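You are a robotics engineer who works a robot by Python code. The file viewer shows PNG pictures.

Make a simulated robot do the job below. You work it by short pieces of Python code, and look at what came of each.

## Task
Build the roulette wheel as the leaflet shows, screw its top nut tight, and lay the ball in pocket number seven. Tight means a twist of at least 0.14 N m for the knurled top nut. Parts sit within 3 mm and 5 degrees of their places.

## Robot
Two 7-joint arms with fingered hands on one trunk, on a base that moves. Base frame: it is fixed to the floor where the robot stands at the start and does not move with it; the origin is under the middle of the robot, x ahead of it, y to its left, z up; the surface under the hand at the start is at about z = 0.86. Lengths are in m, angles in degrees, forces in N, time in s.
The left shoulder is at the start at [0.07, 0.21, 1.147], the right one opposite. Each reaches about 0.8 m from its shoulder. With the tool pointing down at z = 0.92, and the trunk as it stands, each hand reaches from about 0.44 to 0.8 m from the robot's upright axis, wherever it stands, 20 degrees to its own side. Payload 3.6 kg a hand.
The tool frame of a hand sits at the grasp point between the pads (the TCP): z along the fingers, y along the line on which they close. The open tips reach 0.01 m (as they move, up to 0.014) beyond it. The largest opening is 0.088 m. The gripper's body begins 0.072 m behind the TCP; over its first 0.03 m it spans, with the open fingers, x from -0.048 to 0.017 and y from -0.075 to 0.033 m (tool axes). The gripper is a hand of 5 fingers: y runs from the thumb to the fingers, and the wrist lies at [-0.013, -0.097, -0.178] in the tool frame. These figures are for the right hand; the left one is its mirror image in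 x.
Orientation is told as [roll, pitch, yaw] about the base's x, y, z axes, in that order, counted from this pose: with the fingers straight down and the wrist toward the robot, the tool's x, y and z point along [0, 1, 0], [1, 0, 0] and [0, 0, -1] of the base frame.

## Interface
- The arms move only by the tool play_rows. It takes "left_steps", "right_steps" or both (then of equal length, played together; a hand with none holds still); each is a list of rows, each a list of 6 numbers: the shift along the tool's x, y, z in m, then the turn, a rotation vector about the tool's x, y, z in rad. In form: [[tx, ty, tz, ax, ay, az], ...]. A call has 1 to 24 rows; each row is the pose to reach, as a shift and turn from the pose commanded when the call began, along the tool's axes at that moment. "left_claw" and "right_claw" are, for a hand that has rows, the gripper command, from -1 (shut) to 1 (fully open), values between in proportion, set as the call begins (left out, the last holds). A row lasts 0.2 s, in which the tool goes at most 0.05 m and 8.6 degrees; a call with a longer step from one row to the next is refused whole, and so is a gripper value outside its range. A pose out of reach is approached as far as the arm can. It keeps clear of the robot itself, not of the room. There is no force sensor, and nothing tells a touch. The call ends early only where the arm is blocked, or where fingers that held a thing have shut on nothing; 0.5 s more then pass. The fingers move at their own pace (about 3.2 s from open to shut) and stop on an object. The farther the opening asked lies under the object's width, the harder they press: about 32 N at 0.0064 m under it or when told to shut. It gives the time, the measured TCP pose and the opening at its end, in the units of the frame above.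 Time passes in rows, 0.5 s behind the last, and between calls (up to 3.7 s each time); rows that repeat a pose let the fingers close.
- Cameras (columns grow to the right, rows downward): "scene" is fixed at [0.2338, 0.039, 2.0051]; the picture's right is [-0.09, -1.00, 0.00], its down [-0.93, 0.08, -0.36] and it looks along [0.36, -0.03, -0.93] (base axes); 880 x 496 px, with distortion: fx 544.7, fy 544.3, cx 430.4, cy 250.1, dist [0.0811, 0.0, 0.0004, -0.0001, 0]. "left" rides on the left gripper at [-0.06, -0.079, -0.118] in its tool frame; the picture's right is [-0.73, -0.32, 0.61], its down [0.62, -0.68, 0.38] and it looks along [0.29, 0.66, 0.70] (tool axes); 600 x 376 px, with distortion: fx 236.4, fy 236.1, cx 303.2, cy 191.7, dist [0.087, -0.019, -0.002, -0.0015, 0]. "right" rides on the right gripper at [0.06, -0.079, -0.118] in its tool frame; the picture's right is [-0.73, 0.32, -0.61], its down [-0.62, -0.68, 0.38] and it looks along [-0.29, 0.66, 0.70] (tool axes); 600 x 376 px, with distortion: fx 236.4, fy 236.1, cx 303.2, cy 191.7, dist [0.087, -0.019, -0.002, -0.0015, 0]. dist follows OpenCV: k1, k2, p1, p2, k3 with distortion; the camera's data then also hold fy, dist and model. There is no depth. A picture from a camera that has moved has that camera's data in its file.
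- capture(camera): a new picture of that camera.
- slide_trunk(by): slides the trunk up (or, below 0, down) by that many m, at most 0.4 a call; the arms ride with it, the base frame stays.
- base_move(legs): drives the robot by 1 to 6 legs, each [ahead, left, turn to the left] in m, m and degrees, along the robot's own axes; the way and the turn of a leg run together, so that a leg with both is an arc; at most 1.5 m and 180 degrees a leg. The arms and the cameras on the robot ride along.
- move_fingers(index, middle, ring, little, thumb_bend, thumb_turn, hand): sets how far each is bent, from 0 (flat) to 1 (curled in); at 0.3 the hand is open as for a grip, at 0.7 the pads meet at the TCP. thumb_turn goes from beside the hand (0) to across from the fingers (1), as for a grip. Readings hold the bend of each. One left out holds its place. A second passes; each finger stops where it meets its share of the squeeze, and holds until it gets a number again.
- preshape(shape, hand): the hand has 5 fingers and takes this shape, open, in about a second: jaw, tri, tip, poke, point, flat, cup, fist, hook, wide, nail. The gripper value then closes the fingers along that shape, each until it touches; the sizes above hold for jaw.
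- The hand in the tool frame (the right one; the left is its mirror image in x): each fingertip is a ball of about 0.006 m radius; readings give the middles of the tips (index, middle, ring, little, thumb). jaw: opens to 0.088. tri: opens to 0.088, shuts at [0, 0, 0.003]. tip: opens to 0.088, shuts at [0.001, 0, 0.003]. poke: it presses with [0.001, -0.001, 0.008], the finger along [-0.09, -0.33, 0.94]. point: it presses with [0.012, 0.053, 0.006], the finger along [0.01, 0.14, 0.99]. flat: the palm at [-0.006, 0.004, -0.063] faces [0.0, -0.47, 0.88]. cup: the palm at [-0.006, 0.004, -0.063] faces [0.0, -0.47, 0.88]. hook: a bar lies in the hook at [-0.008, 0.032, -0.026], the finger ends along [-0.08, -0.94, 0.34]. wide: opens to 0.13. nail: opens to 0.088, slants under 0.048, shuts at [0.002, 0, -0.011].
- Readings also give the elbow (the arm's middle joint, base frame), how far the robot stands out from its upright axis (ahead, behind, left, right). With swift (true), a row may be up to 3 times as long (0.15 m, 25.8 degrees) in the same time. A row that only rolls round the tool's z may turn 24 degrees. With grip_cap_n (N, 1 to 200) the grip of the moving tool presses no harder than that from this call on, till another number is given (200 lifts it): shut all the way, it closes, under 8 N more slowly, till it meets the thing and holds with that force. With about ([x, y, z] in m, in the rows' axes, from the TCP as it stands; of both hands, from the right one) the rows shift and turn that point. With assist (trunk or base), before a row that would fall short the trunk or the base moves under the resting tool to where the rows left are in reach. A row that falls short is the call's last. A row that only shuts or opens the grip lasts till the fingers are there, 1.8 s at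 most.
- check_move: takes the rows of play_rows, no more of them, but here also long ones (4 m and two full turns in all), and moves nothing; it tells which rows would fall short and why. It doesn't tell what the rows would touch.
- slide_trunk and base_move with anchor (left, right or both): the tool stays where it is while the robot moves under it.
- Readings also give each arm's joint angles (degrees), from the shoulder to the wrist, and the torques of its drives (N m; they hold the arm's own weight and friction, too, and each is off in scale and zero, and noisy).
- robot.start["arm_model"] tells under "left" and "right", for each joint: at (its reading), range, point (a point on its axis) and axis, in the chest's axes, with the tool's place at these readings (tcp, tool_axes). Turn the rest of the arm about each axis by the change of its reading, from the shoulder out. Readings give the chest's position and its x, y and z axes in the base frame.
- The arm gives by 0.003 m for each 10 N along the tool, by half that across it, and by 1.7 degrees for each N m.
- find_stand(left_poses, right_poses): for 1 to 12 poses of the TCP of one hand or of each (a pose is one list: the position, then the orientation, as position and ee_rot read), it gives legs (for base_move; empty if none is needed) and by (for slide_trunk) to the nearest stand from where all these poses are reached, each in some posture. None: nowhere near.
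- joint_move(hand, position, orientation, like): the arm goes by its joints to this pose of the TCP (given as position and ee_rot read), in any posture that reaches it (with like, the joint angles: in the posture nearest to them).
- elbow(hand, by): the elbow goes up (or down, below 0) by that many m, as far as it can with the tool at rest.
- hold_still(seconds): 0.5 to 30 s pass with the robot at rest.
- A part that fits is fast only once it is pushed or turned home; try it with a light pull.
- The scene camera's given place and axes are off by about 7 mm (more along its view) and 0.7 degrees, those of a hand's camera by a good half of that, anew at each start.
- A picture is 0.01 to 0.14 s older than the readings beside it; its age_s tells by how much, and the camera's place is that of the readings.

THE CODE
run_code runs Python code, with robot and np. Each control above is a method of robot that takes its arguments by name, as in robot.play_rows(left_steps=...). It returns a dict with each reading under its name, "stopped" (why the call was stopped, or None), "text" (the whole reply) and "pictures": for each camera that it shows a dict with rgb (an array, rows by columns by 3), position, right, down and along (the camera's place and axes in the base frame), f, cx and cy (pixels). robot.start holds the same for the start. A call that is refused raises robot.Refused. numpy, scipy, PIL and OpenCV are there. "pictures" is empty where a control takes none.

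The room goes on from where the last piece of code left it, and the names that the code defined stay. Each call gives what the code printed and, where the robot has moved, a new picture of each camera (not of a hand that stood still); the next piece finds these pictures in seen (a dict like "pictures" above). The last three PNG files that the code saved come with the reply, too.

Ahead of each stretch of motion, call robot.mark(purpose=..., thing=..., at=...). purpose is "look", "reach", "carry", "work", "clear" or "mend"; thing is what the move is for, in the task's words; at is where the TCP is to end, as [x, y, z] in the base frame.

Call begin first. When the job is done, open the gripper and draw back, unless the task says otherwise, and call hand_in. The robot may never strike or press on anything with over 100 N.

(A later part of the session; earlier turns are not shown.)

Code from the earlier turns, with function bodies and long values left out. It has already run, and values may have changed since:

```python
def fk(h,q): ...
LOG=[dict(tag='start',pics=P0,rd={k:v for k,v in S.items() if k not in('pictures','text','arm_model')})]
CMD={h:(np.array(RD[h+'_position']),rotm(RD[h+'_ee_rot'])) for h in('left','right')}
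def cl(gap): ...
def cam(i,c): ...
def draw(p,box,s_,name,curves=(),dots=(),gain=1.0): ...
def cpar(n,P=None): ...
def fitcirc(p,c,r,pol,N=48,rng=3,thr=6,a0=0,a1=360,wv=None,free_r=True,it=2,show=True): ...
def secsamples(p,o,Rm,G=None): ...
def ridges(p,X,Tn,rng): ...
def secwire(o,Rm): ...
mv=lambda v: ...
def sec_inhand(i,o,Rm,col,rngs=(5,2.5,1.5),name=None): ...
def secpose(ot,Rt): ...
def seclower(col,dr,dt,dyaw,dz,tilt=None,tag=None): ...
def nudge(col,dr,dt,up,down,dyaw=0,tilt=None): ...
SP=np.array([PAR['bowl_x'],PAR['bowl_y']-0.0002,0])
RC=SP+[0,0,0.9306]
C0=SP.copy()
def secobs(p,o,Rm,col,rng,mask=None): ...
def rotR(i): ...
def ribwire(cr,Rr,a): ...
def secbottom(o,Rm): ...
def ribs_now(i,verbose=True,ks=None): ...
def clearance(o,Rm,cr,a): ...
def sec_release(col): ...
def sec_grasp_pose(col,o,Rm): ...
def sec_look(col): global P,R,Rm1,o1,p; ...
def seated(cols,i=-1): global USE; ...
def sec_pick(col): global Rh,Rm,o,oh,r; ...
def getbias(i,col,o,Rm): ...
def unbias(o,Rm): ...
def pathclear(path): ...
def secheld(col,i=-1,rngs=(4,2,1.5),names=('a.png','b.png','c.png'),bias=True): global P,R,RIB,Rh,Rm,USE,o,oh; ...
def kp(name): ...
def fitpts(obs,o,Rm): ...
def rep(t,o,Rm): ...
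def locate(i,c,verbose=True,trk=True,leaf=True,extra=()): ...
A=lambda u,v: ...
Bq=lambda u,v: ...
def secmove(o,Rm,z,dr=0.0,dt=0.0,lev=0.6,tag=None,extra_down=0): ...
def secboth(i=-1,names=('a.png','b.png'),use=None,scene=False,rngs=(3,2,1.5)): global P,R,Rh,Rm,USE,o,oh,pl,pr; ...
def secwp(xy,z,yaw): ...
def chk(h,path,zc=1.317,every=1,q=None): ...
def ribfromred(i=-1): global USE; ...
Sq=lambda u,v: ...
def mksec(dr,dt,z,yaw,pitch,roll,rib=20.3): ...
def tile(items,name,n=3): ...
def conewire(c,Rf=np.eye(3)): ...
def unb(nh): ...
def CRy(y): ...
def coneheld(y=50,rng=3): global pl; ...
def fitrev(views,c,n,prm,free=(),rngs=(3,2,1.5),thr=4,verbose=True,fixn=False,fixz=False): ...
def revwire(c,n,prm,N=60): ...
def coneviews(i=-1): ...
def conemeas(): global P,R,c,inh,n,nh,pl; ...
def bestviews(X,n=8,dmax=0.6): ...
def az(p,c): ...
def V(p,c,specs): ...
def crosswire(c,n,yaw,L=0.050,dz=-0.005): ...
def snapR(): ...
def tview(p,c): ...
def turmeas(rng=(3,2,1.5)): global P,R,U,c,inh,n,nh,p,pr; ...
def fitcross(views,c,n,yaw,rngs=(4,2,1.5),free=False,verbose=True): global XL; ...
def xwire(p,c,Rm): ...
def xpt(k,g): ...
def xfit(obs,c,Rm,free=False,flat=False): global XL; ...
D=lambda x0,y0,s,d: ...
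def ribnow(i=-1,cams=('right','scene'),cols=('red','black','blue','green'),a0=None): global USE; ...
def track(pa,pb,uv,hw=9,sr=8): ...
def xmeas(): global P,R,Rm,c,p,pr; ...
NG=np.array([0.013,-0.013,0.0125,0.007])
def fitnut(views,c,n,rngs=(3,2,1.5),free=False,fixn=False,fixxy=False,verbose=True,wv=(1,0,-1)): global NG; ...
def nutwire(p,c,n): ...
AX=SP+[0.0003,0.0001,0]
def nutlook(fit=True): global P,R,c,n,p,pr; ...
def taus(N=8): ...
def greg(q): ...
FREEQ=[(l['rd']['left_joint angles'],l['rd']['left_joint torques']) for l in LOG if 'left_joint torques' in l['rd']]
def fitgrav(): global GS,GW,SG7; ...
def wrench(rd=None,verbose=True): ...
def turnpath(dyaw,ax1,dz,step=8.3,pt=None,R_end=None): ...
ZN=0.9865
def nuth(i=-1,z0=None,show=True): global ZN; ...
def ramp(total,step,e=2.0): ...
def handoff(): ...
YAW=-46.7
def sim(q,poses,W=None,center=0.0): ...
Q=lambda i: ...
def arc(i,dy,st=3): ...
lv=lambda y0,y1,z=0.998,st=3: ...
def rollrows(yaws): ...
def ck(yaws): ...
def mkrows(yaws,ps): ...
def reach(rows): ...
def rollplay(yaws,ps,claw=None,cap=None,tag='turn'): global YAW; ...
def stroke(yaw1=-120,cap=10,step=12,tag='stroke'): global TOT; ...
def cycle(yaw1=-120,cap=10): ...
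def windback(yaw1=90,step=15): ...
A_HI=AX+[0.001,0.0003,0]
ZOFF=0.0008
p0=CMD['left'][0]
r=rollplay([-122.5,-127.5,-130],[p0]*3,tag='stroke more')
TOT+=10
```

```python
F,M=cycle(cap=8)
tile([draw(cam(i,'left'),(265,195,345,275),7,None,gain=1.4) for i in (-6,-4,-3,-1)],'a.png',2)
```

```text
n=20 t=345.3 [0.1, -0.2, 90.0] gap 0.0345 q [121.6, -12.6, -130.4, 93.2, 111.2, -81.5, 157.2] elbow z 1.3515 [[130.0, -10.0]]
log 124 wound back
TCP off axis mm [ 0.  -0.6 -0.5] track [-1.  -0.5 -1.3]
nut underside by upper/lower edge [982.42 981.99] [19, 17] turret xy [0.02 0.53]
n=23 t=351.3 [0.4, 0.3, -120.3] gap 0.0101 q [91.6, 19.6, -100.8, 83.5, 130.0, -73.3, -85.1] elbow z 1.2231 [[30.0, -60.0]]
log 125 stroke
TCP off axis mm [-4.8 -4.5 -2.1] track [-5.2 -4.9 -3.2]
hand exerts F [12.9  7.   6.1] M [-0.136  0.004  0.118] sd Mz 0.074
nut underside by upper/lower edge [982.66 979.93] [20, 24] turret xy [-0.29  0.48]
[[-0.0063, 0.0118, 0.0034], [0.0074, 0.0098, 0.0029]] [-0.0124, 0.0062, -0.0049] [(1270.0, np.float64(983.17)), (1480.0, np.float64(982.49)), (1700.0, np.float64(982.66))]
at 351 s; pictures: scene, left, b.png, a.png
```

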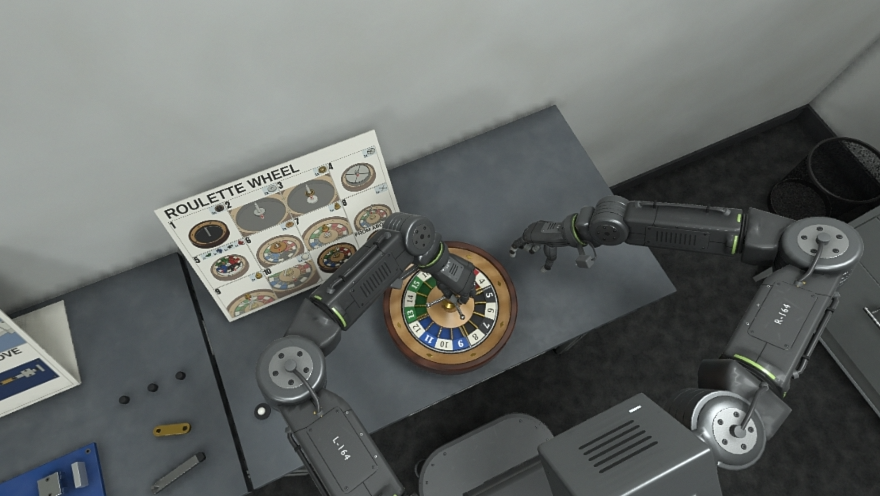

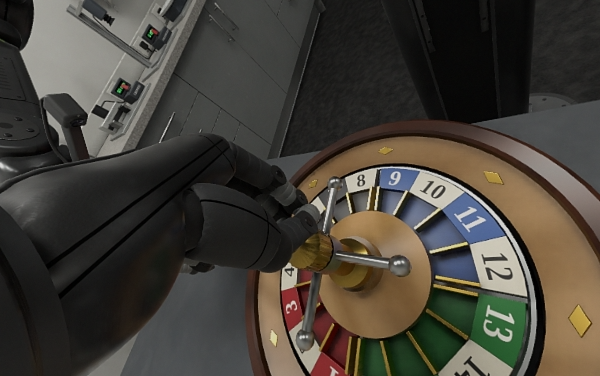

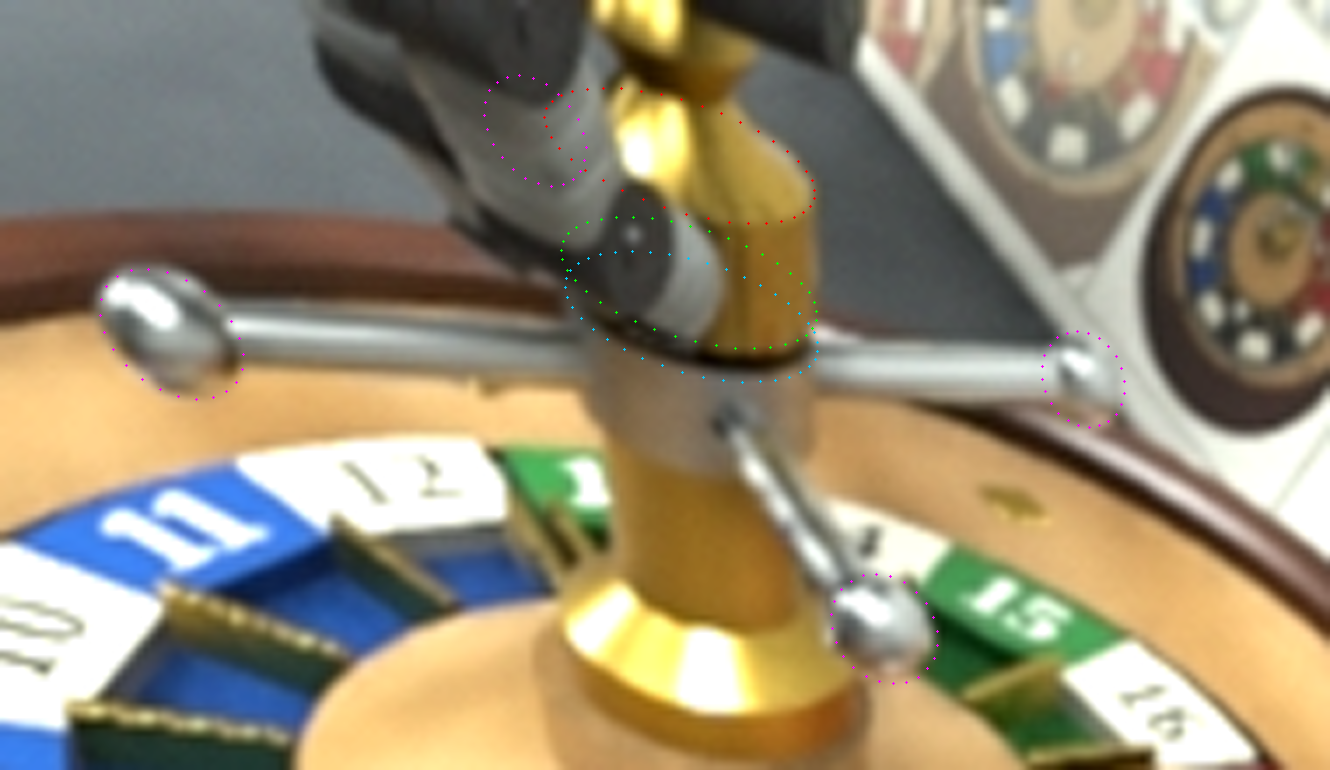

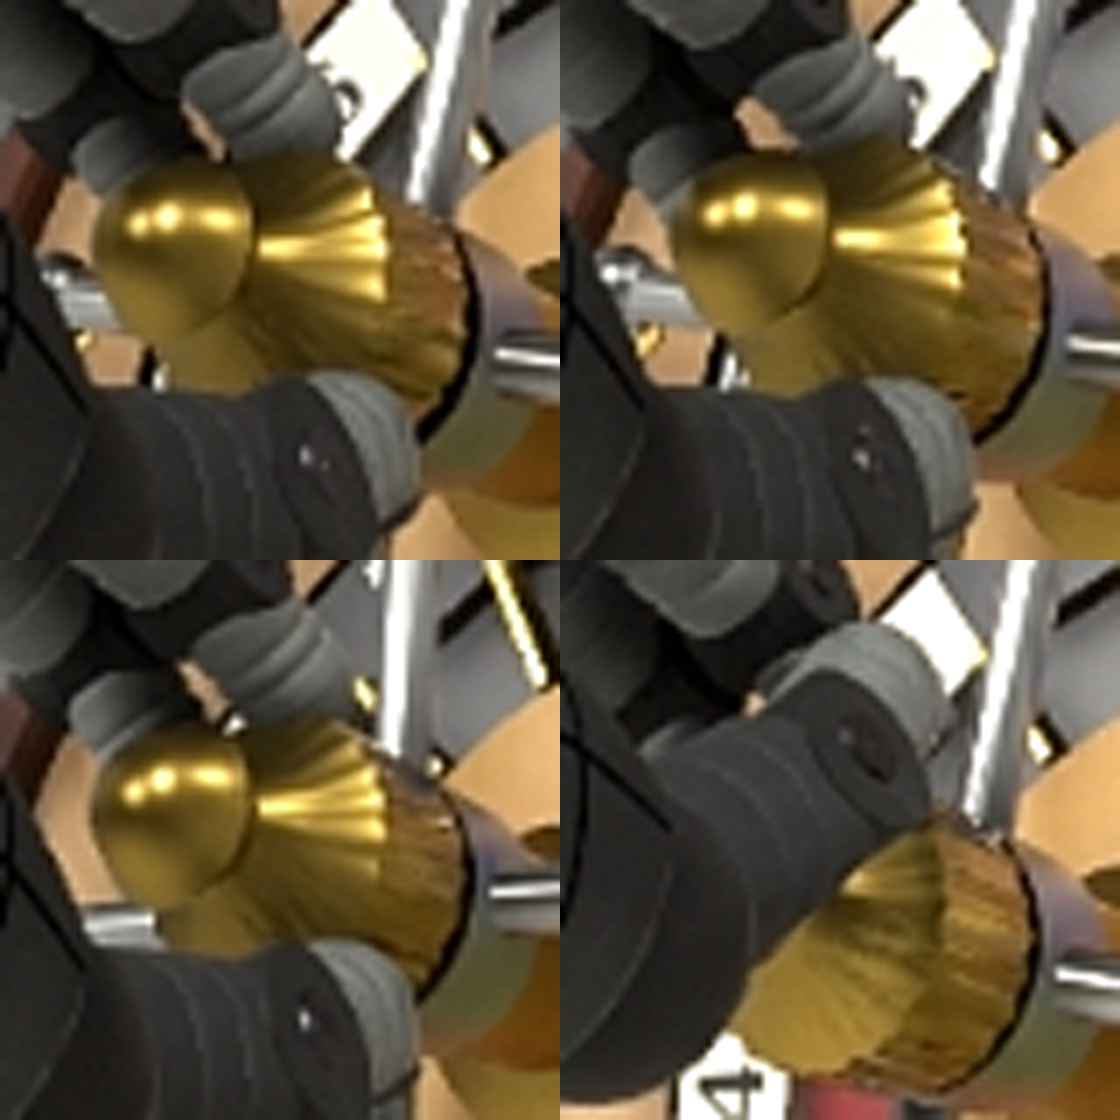

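```python
robot.mark(purpose='mend',thing='free the fingers that slid off the knurled top nut',at=CMD['left'][0].tolist())
p0=CMD['left'][0]; r=rollplay([YAW]*4,[p0]*4,claw=cl(0.036),tag='opened')
print(r['left_fingertips'],r['left_bend']); handoff(); wrench(); nuth(z0=0.9823)
tile([draw(cam(i,'left'),(255,185,355,295),6,None,gain=1.4) for i in (-2,-1)],'a.png',2)
ctr,rt=cpar('trk')
for i in (99,124,125,126):
    print(i,end=' '); fitcirc(cam(i,'scene'),ctr,rt,1,N=200,wv=(1,0,-1),free_r=False,thr=8)
print(ctr)
```

```text
n=4 t=353.6 [0.0, 0.2, -120.3] gap 0.0357 q [91.9, 19.3, -100.8, 82.7, 130.4, -73.9, -85.1] elbow z 1.2221 [[30.0, -60.0]]
log 126 opened
[[-0.0069, 0.0234, 0.0019], [0.007, 0.0251, 0.0028], [0.0209, -0.0053, -0.046], [0.031, -0.0069, -0.052], [0.0, -0.0237, 0.002]] [0.54, 0.54, 0.95, 0.96, 0.54, 1.0]
TCP off axis mm [-1.1 -3.1 -0.6] track [-1.5 -3.5 -1.5]
hand exerts F [-0.2 -0.7  0.3] M [ 0.033 -0.026  0.03 ] sd Mz 0.074
nut underside by upper/lower edge [982.52 982.07] [33, 25] turret xy [-0.39  0.47]
99 circle [ 0.5493 -0.0272  0.9012] r 0.1034 n 195 sd 0.23
124 circle [ 0.5492 -0.0268  0.9012] r 0.1034 n 99 sd 0.39
125 circle [ 0.5501 -0.026   0.9012] r 0.1034 n 159 sd 0.26
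126 circle [ 0.5518 -0.0244  0.9012] r 0.1034 n 161 sd 0.24
[ 0.5489 -0.0269  0.9012]
at 354 s; pictures: scene, left, b.png, a.png
```

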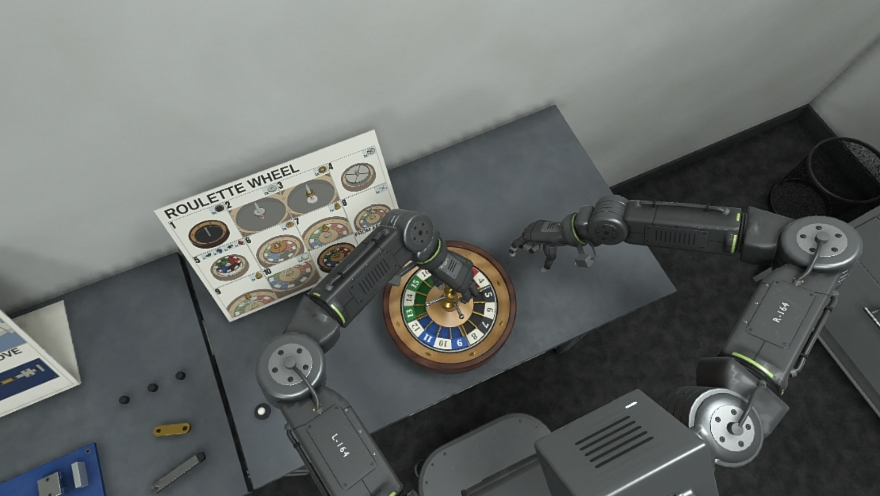

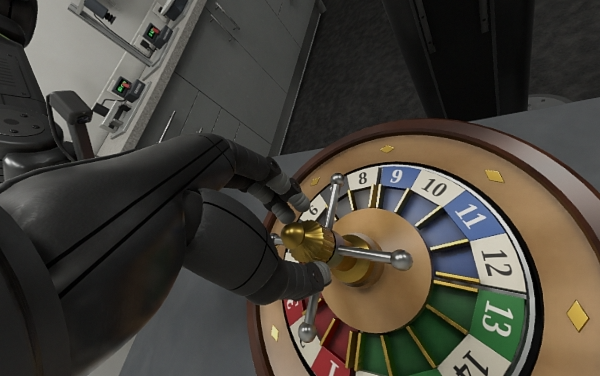

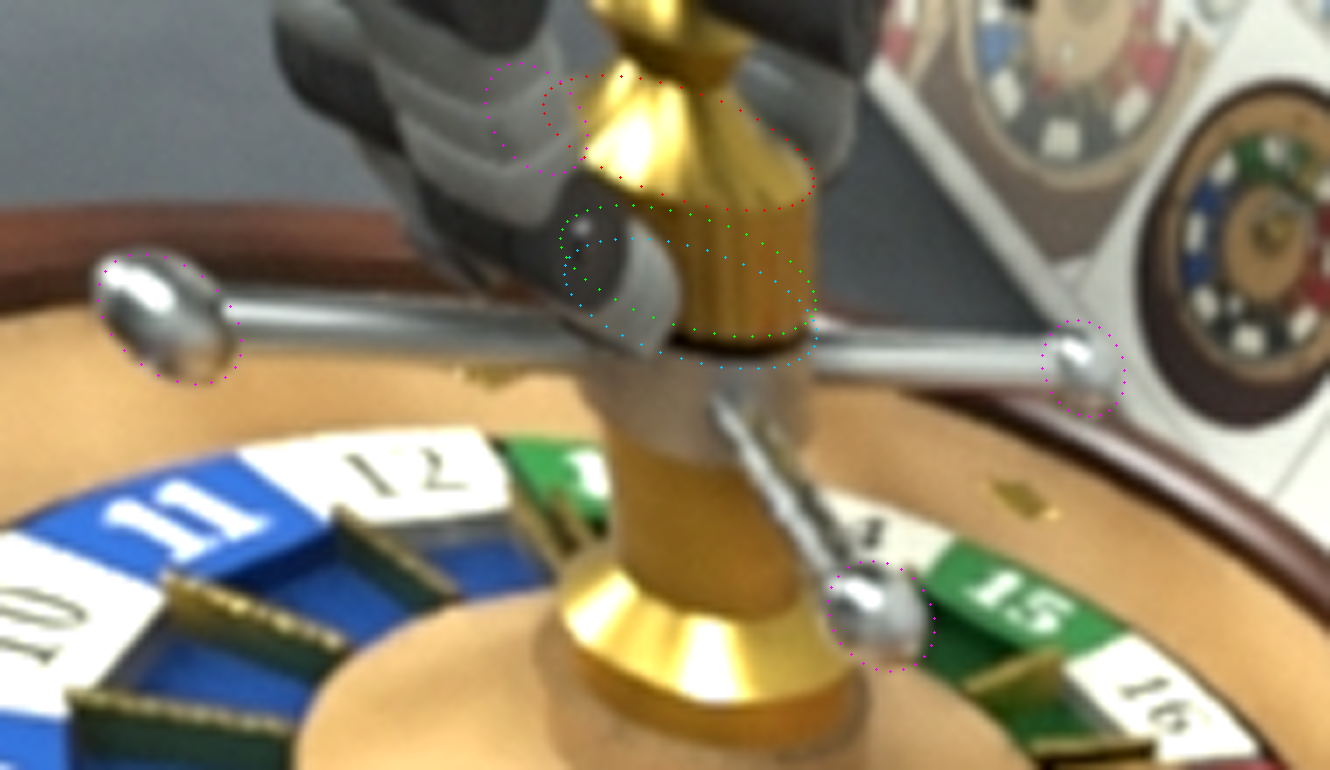

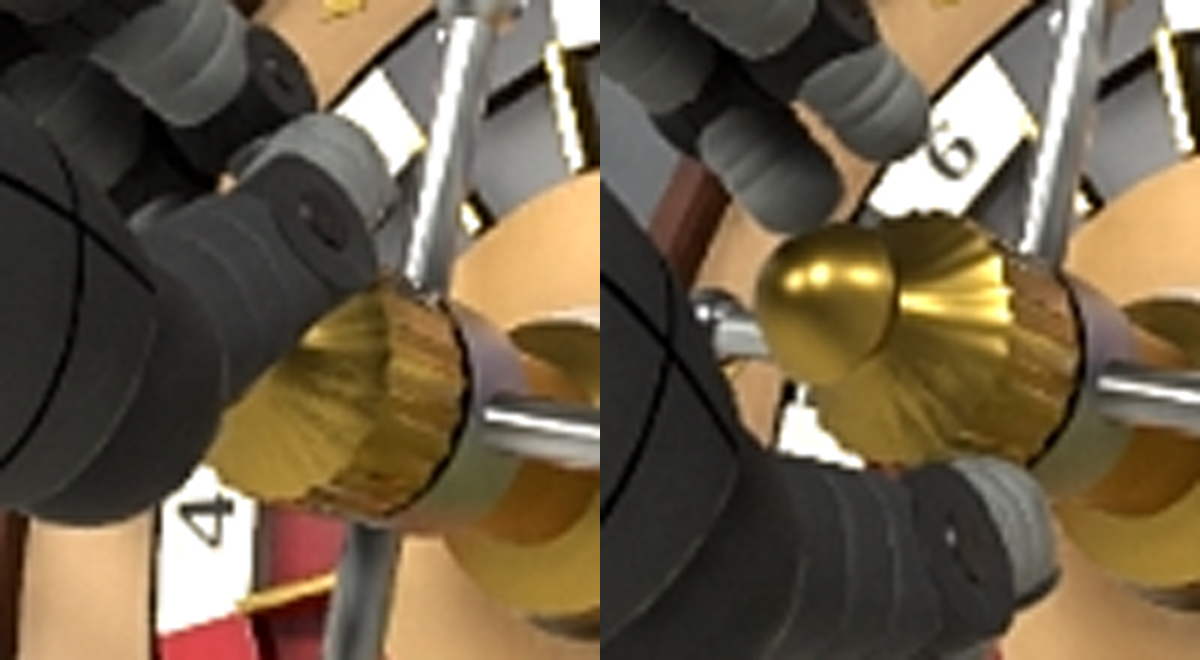

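```python
FREEQ.append((r['left_joint angles'],r['left_joint torques'])); fitgrav()
DB=np.array([0.0026,0.0028,0]); _cpar=cpar; TRK0=[np.array(ctr).copy(),rt]
def cpar(nm,*a,**k): return (TRK0[0]+DB,TRK0[1]) if nm=='trk' else _cpar(nm,*a,**k)
SP=SP+DB; C0=C0+DB; AX=AX+DB; RC=RC+DB; print(SP,C0,AX)
locate(-1,'right'); locate(-1,'left'); P=handoff(); nuth(z0=0.9823,show=False)
p0=CMD['left'][0]; p1=p0+(AX+[-0.0003,0.0004,ZN-NG[1]-0.0015]-P); print(p1-p0)
robot.mark(purpose='work',thing='twist the knurled top nut tight',at=p1.tolist())
s=ramp(30,8); r=rollplay(YAW+30*s,[p0+(p1-p0)*min(1,t*3) for t in s],tag='centred'); FREEQ.append((r['left_joint angles'],r['left_joint torques']))
P=handoff(); wrench(); nuth(z0=0.9823)
```

```text
sd [0.2559 0.3985 0.1537 0.1827 0.03   0.0448 0.0187] scale [0.9922 1.006  0.9605 1.0301 0.9615 1.0427 1.0007] 115
[ 0.5515 -0.0243  0.    ] [ 0.5515 -0.0243  0.    ] [ 0.5518 -0.0242  0.    ]
locate right 230 18 [ 0.47  0.9  -1.53] [-0.078  0.051 -0.029] res 0.13
locate left 136 0 [ 0.26 -1.1   0.12] [-0.019  0.091 -0.007] res 0.11
TCP off axis mm [-1.3 -3.2 -0.4] track [ 0.9 -0.8 -1.4]
nut underside by upper/lower edge [982.48 982.02] [33, 26] turret xy [-0.34  0.43]
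[ 0.001   0.0032 -0.0011]
n=5 t=355.1 [0.0, 0.1, -90.1] gap 0.0357 q [96.9, 27.9, -106.7, 96.8, 125.5, -51.0, -56.3] elbow z 1.2438 [[60.0, -30.0]]
log 127 centred
TCP off axis mm [-1.9 -0.2 -1.7] track [-0.7 -1.1 -1.6]
hand exerts F [-0.6 -0.   0.4] M [ 0.034 -0.178  0.151] sd Mz 0.074
nut underside by upper/lower edge [nan nan] [] turret xy [-0.38  0.38]
at 355 s; pictures: scene, left, b.png
```

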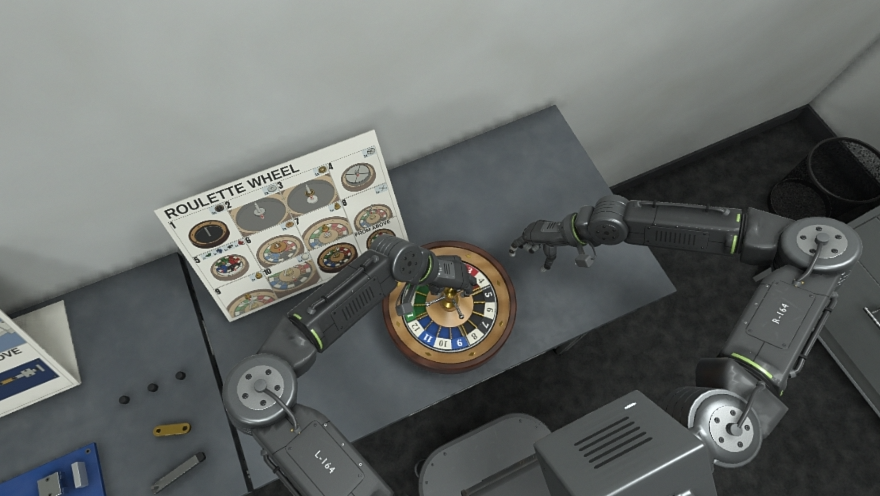

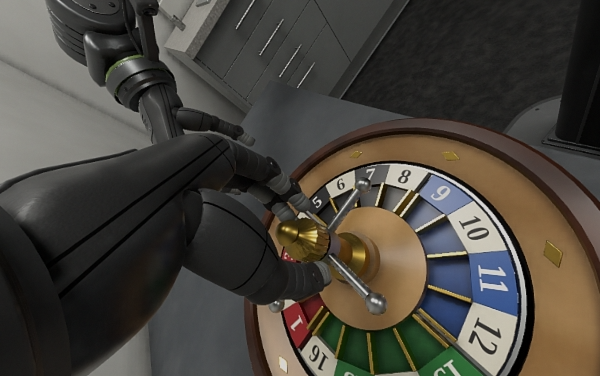

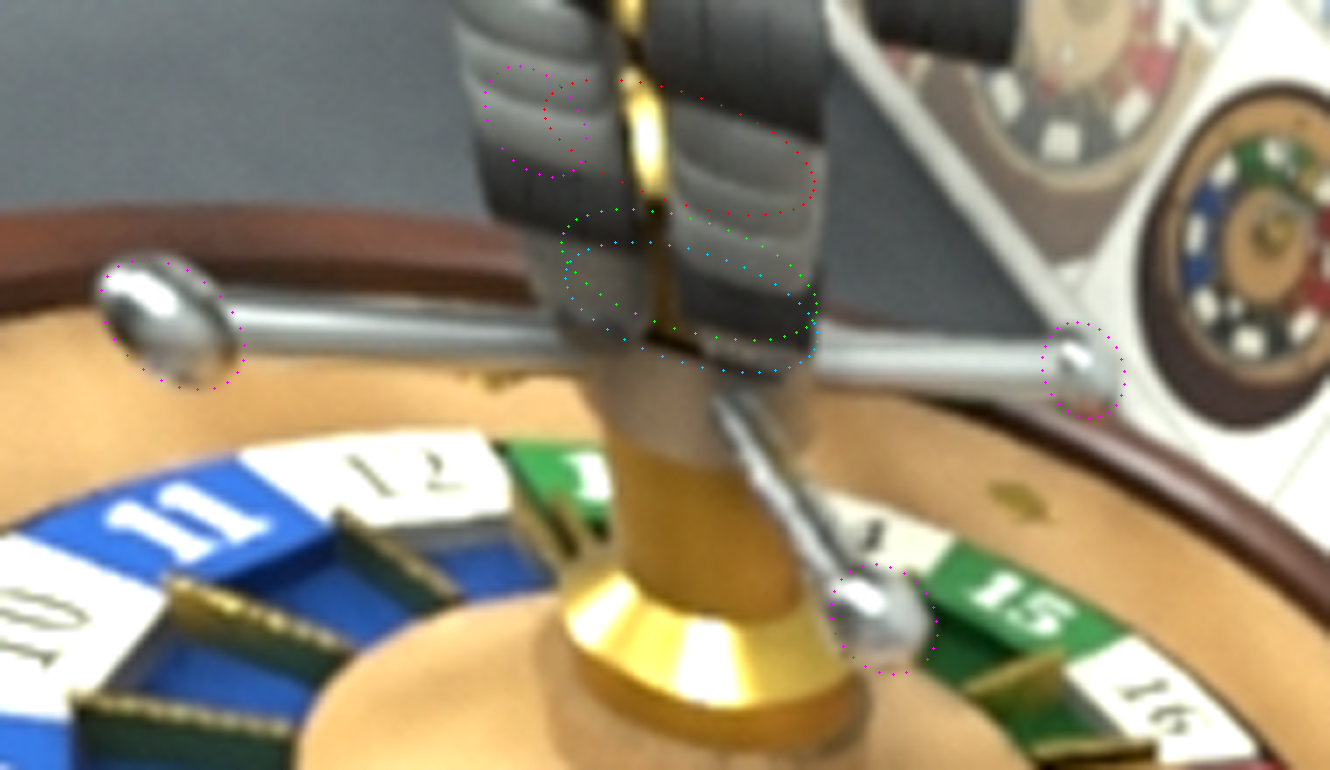

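```python
def twist(rd=None,verbose=True):
    rd=rd or LOG[-1]['rd']; q=np.array(rd['left_joint angles']); pp,RR,Pj,Ax=fk('left',q); pc=pp+RR@[0,0,0.0035]
    J=np.r_[RR.T@np.cross(Ax,pc-Pj).T,RR.T@Ax.T]; dt=np.array(rd['left_joint torques'])/GS-greg(q)@GW; A_=J.T/SG7[:,None]
    Cv=np.linalg.inv(A_.T@A_+np.diag(1/np.array([20,20,20,0.12,0.03,1])**2)); w=Cv@A_.T@(dt/SG7)
    if verbose: print('tool F',np.round(w[:3],1),'M',np.round(w[3:5],3),'clockwise twist %.3f +- %.3f'%(w[5],np.sqrt(Cv[5,5])))
    return w
for i in range(111,len(LOG)): print(i,LOG[i]['tag'],end=' '); twist(LOG[i]['rd'])
p1=CMD['left'][0]+[0.0018,0.0002,-0.0007]
r=rollplay([YAW]*7+[YAW-2,YAW-4,YAW-6,YAW-8],[p1]*11,claw=-1,cap=22,tag='tighten 1')
print(r['left_fingertips'],r['left_bend']); handoff(); twist()
draw(cam(-1,'left'),(255,185,355,295),8,'a.png',gain=1.4);
```

```text
111 wound back tool F [ 0.2 -0.4  0.1] M [-0.086  0.001] clockwise twist 0.017 +- 0.027
112 stroke tool F [ 3.9 -0.8 -0.4] M [-0.022 -0.001] clockwise twist -0.004 +- 0.028
113 wound back tool F [0.3 0.1 0.4] M [-0.005  0.008] clockwise twist -0.054 +- 0.027
114 stroke tool F [ 3.2 -1.9 -2.4] M [0.104 0.006] clockwise twist -0.077 +- 0.028
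115 wound back tool F [ 0.1 -0.5 -0.1] M [ 0.035 -0.007] clockwise twist -0.018 +- 0.027
116 stroke tool F [ 4.2 -0.1 -2.1] M [0.073 0.006] clockwise twist -0.044 +- 0.028
117 wound back tool F [0.  0.3 0.7] M [0.053 0.008] clockwise twist 0.003 +- 0.027
118 stroke tool F [ 4.6 -1.3 -2.9] M [-0.012 -0.001] clockwise twist 0.000 +- 0.028
119 wound back tool F [-0.  -0.4  0.1] M [-0.065  0.004] clockwise twist 0.022 +- 0.027
120 stroke tool F [ 2.6 -1.1 -2.8] M [ 0.037 -0.003] clockwise twist -0.001 +- 0.028
121 wound back tool F [ 0.3 -0.2  0.2] M [-0.037  0.003] clockwise twist -0.036 +- 0.027
122 stroke tool F [-3.5 -1.1 -3.2] M [-0.044 -0.006] clockwise twist 0.155 +- 0.028
123 stroke more tool F [ 1.7 -0.5 -4.6] M [-0.018 -0.004] clockwise twist 0.093 +- 0.027
124 wound back tool F [ 0.2 -0.6 -0.1] M [-0.057  0.004] clockwise twist -0.036 +- 0.027
125 stroke tool F [  7.8 -12.5  -6. ] M [-0.101  0.003] clockwise twist -0.095 +- 0.028
126 opened tool F [ 0.1  0.6 -0.3] M [0.049 0.   ] clockwise twist -0.024 +- 0.028
127 centred tool F [ 0.3  0.2 -0.3] M [0.056 0.01 ] clockwise twist -0.055 +- 0.029
n=11 t=357.8 [0.0, 0.0, -97.9] gap 0.015 q [94.6, 26.0, -103.9, 92.5, 127.4, -57.6, -64.8] elbow z 1.2317 [[50.0, -40.0]]
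log 128 tighten 1
[[-0.0088, 0.0144, 0.0035], [0.0089, 0.0123, 0.003], [0.0205, -0.0054, -0.0552], [0.0309, -0.0047, -0.0595], [-0.003, -0.0151, 0.0011]] [0.62, 0.64, 1.0, 1.0, 0.61, 1.0]
TCP off axis mm [ 0.  -0.1 -2.7] track [-0.6 -1.1 -1.9]
tool F [ 1.9  1.5 -0.3] M [0.075 0.008] clockwise twist 0.026 +- 0.028
at 358 s; pictures: scene, left, a.png
```

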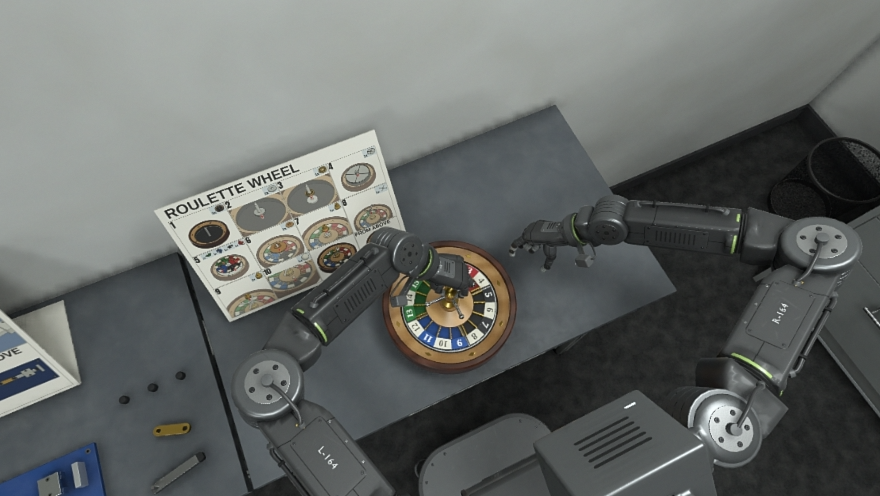

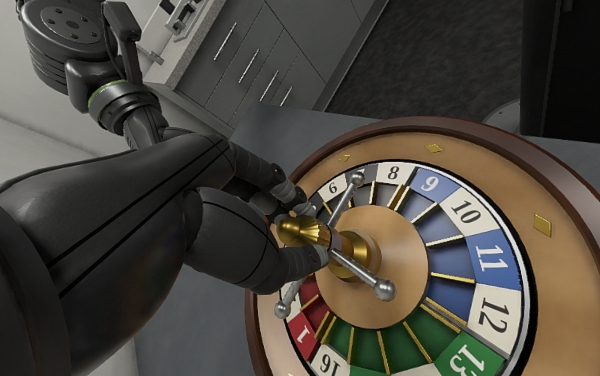

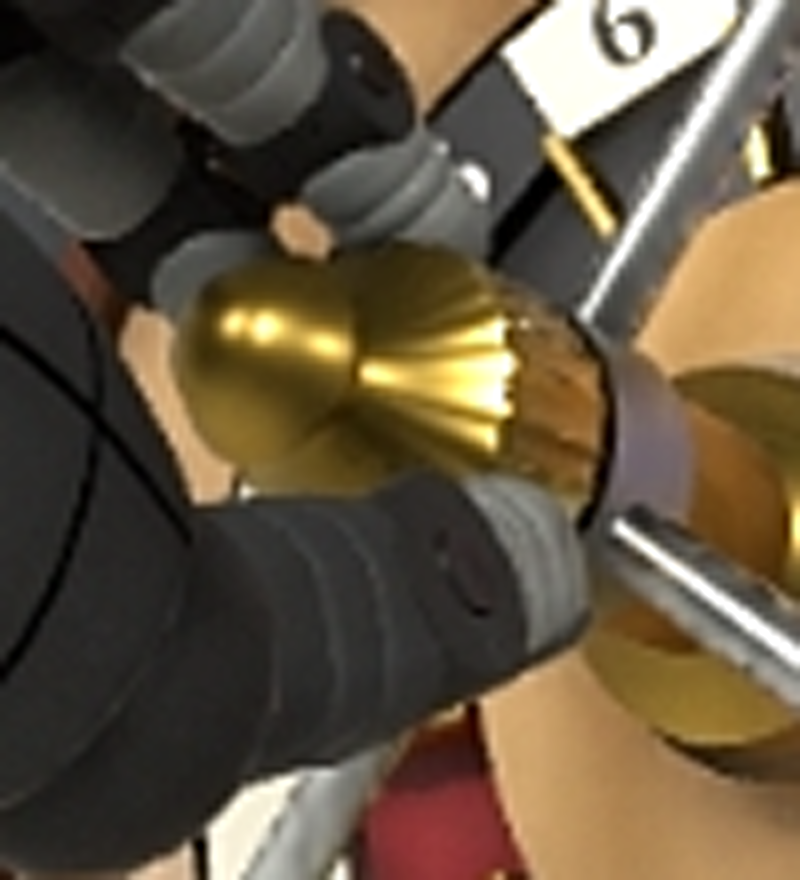

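```python
rd=LOG[-1]['rd']
for k,v in rd.items():
    if k.startswith('left') or k in('clock',): print(k,v)
for i in range(120,129):
    r_=LOG[i]['rd']; print(i,LOG[i]['tag'],r_['left_ee_rot'],r_['left_finger_gap'],np.round(np.array(r_['left_fingertips'])[[0,1,4]]*1000,1).tolist()); twist(r_)
from PIL import Image
pr=cam(-1,'right'); pl=cam(-1,'left')
Image.fromarray(pr['rgb'][0:130,80:300]).resize((220*5,130*5),Image.LANCZOS).save('a.png')
Image.fromarray(pl['rgb']).resize((1200,752),Image.LANCZOS).save('b.png')
```

```text
clock 357.8
left_position [0.5523, -0.025, 0.9935]
left_ee_rot [0.0, 0.0, -97.9]
left_finger_gap 0.015
left_shape tri
left_bend [0.62, 0.64, 1.0, 1.0, 0.61, 1.0]
left_fingertips [[-0.0088, 0.0144, 0.0035], [0.0089, 0.0123, 0.003], [0.0205, -0.0054, -0.0552], [0.0309, -0.0047, -0.0595], [-0.003, -0.0151, 0.0011]]
left_joint angles [94.6, 26.0, -103.9, 92.5, 127.4, -57.6, -64.8]
left_joint torques [12.42, 0.12, 6.65, -0.17, 0.29, 0.61, -0.12]
left_elbow [0.3558, 0.257, 1.2317]
left joints allow a turn about the tool's z of [50.0, -40.0]
120 stroke [0.2, 0.2, -119.9] 0.0192 [[-7.0, 15.7, 2.7], [7.5, 14.5, 3.7], [0.6, -16.9, 2.5]]
tool F [ 2.6 -1.1 -2.8] M [ 0.037 -0.003] clockwise twist -0.001 +- 0.028
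121 wound back [-0.1, -0.2, 90.0] 0.0344 [[-8.0, 23.5, 2.8], [7.0, 22.4, 4.1], [-0.7, -24.7, 3.2]]
tool F [ 0.3 -0.2  0.2] M [-0.037  0.003] clockwise twist -0.036 +- 0.027
122 stroke [0.3, 0.0, -120.1] 0.0168 [[-8.6, 15.4, 4.1], [6.5, 14.2, 3.5], [1.3, -15.6, 3.2]]
tool F [-3.5 -1.1 -3.2] M [-0.044 -0.006] clockwise twist 0.155 +- 0.028
123 stroke more [0.0, 0.0, -130.0] 0.0183 [[-8.6, 13.8, 3.2], [7.0, 15.4, 2.9], [-0.9, -16.2, 3.1]]
tool F [ 1.7 -0.5 -4.6] M [-0.018 -0.004] clockwise twist 0.093 +- 0.027
124 wound back [0.1, -0.2, 90.0] 0.0345 [[-6.8, 24.5, 2.5], [6.5, 23.7, 3.3], [0.3, -23.6, 3.1]]
tool F [ 0.2 -0.6 -0.1] M [-0.057  0.004] clockwise twist -0.036 +- 0.027
125 stroke [0.4, 0.3, -120.3] 0.0101 [[-6.3, 11.8, 3.4], [7.4, 9.8, 2.9], [-12.4, 6.2, -4.9]]
tool F [  7.8 -12.5  -6. ] M [-0.101  0.003] clockwise twist -0.095 +- 0.028
126 opened [0.0, 0.2, -120.3] 0.0357 [[-6.9, 23.4, 1.9], [7.0, 25.1, 2.8], [0.0, -23.7, 2.0]]
tool F [ 0.1  0.6 -0.3] M [0.049 0.   ] clockwise twist -0.024 +- 0.028
127 centred [0.0, 0.1, -90.1] 0.0357 [[-6.9, 23.4, 1.9], [7.0, 25.1, 2.8], [0.0, -23.7, 2.0]]
tool F [ 0.3  0.2 -0.3] M [0.056 0.01 ] clockwise twist -0.055 +- 0.029
128 tighten 1 [0.0, 0.0, -97.9] 0.015 [[-8.8, 14.4, 3.5], [8.9, 12.3, 3.0], [-3.0, -15.1, 1.1]]
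tool F [ 1.9  1.5 -0.3] M [0.075 0.008] clockwise twist 0.026 +- 0.028
at 358 s; pictures: a.png, b.png
```

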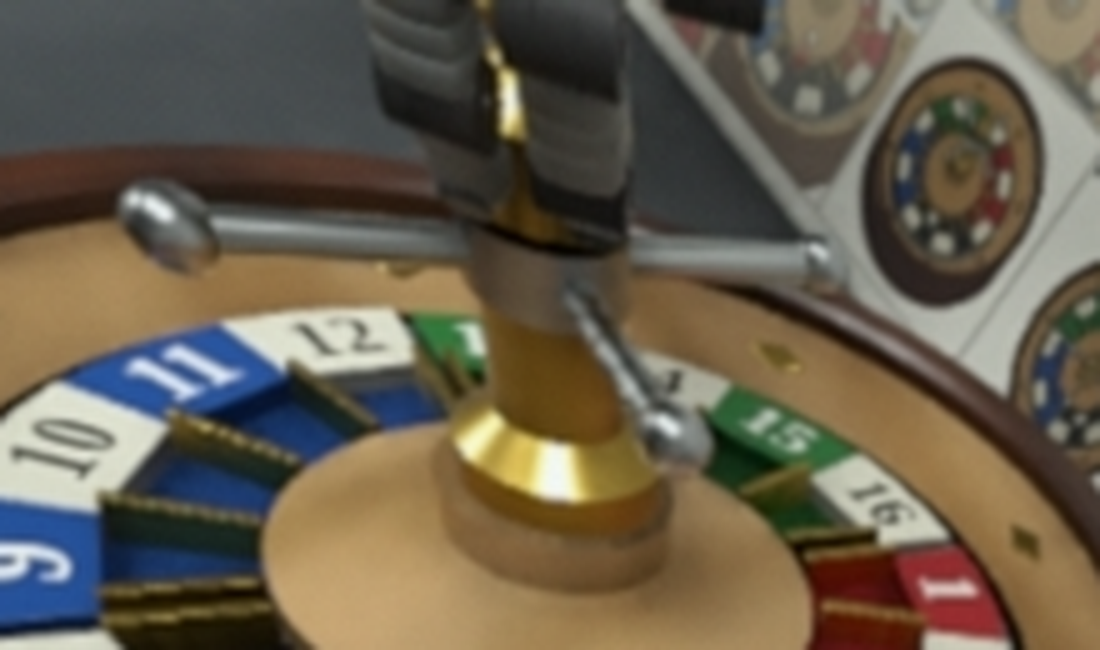

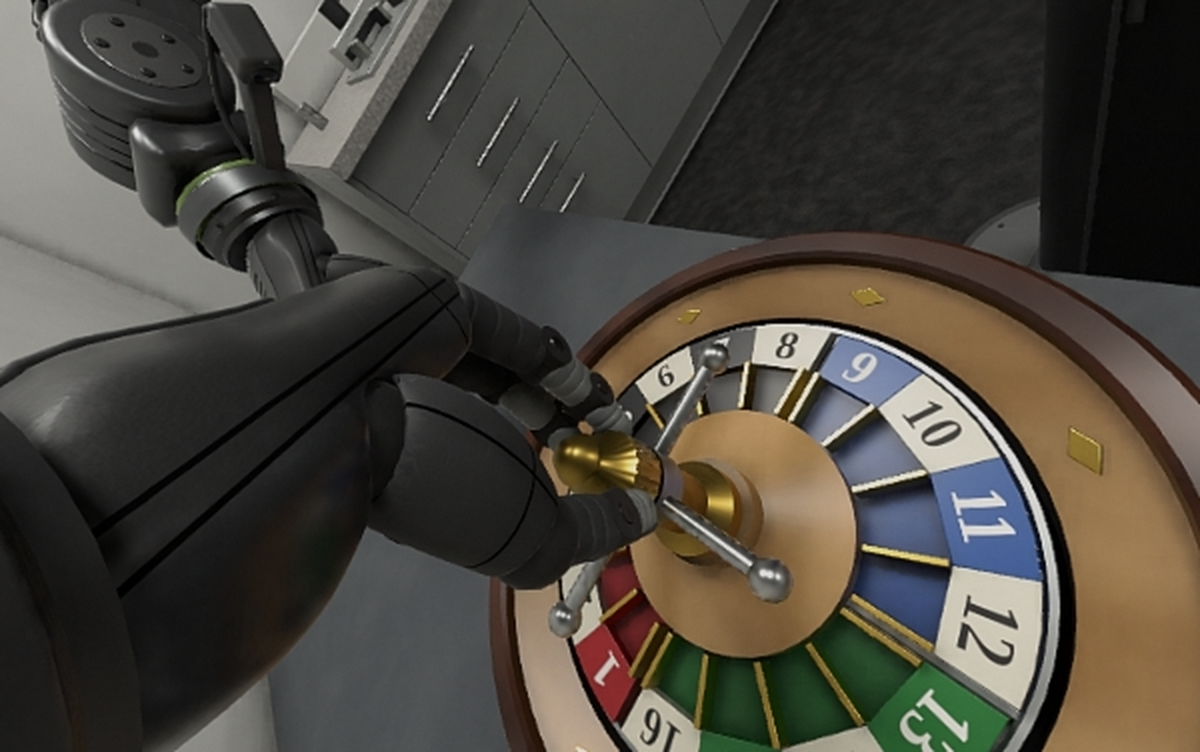

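```python
robot.mark(purpose='work',thing='twist the knurled top nut tight',at=[float(x) for x in CMD['left'][0]])
p=CMD['left'][0].copy()
r=rollplay([YAW-2,YAW-4,YAW-6,YAW-8],[p]*4,tag='tighten 2')
twist(); print(np.round(np.array(r['left_fingertips'])[[0,1,4]]*1000,1).tolist(), r['left_joint torques'])
pr=cam(-1,'right'); pl=cam(-1,'left')
a=Image.fromarray(pr['rgb'][0:130,80:300]).resize((220*4,130*4),Image.LANCZOS); a.save('a.png')
Image.fromarray(pl['rgb'][170:320,230:420]).resize((190*5,150*5),Image.LANCZOS).save('b.png')
```

```text
n=4 t=359.0 [0.0, 0.1, -106.0] gap 0.0153 q [93.0, 23.8, -101.9, 88.5, 128.6, -64.4, -72.7] elbow z 1.2262 [[40.0, -50.0]]
log 129 tighten 2
tool F [ 0.1 -2.1 -1.9] M [ 0.035 -0.003] clockwise twist 0.198 +- 0.028
[[-7.9, 13.8, 3.7], [8.9, 12.3, 3.0], [-3.0, -15.1, 1.1]] [13.4, 0.47, 6.16, -0.81, 0.08, -0.18, -0.22]
at 359 s; pictures: scene, left, a.png, b.png
```

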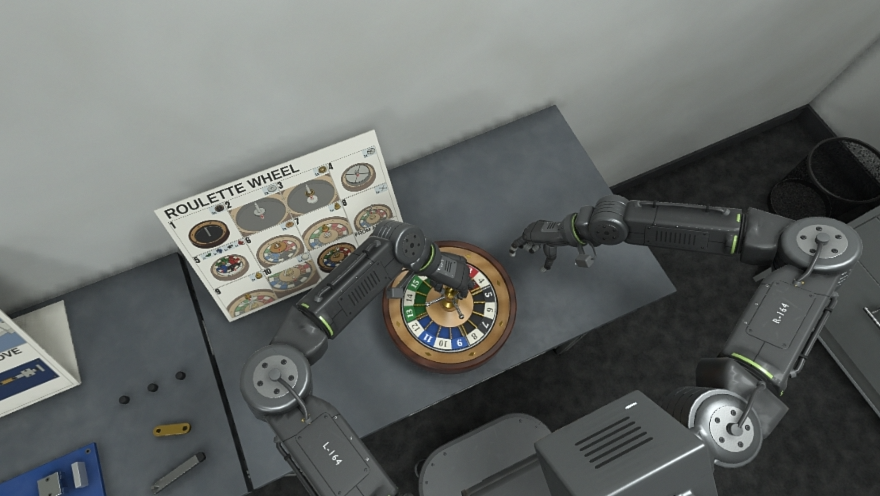

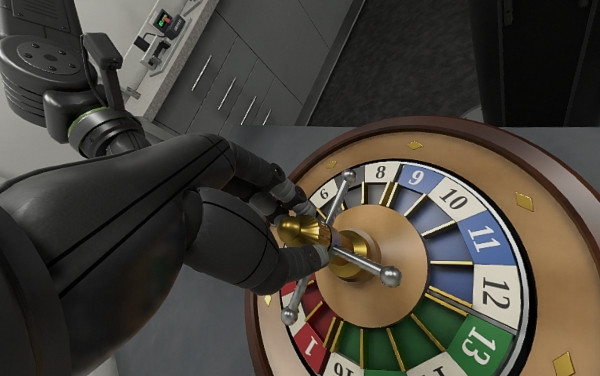

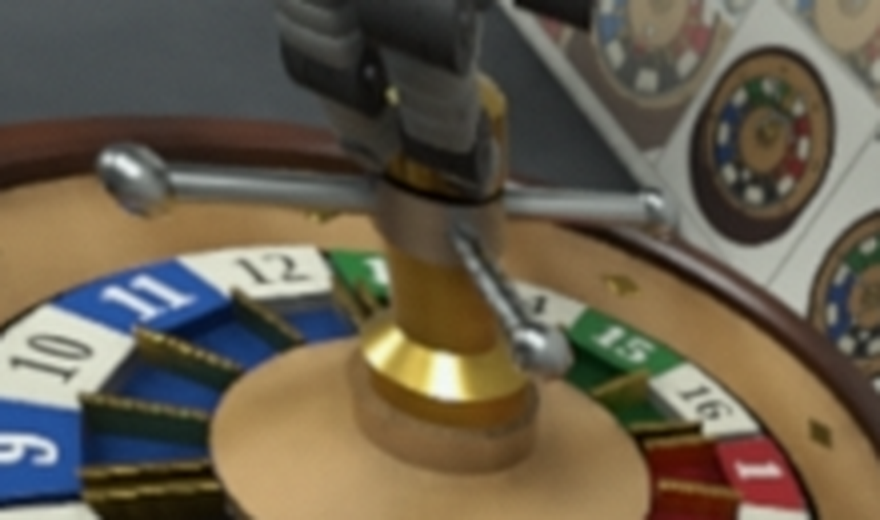

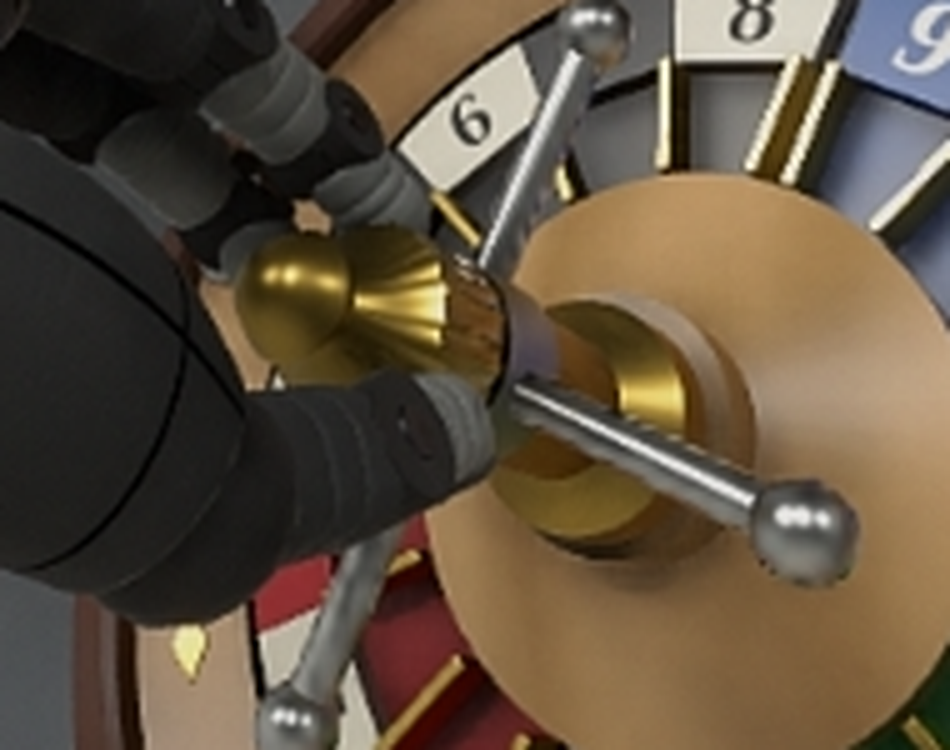

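```python
p=CMD['left'][0].copy()
r=rollplay([YAW-2,YAW-4,YAW-6],[p]*3,tag='tighten 3')
twist(); print(np.round(np.array(r['left_fingertips'])[[0,1,4]]*1000,1).tolist(), r['left_joint torques'])
pr=cam(-1,'right'); pl=cam(-1,'left')
a=Image.fromarray(pr['rgb'][0:130,80:300]).resize((220*4,130*4),Image.LANCZOS); a.save('a.png')
Image.fromarray(pl['rgb'][170:320,230:420]).resize((190*5,150*5),Image.LANCZOS).save('b.png')
```

```text
n=3 t=360.2 [-0.2, -0.1, -111.8] gap 0.0144 q [92.8, 21.9, -101.9, 85.7, 130.4, -68.1, -78.4] elbow z 1.2256 [[40.0, -50.0]]
log 130 tighten 3
tool F [-6.9 -3.1 -1.7] M [-0.018 -0.007] clockwise twist 0.274 +- 0.028
[[-7.9, 13.8, 3.7], [7.3, 12.1, 2.7], [0.9, -15.3, 2.4]] [12.88, 0.76, 4.29, 0.25, 0.29, -1.75, -0.07]
at 360 s; pictures: scene, left, a.png, b.png
```

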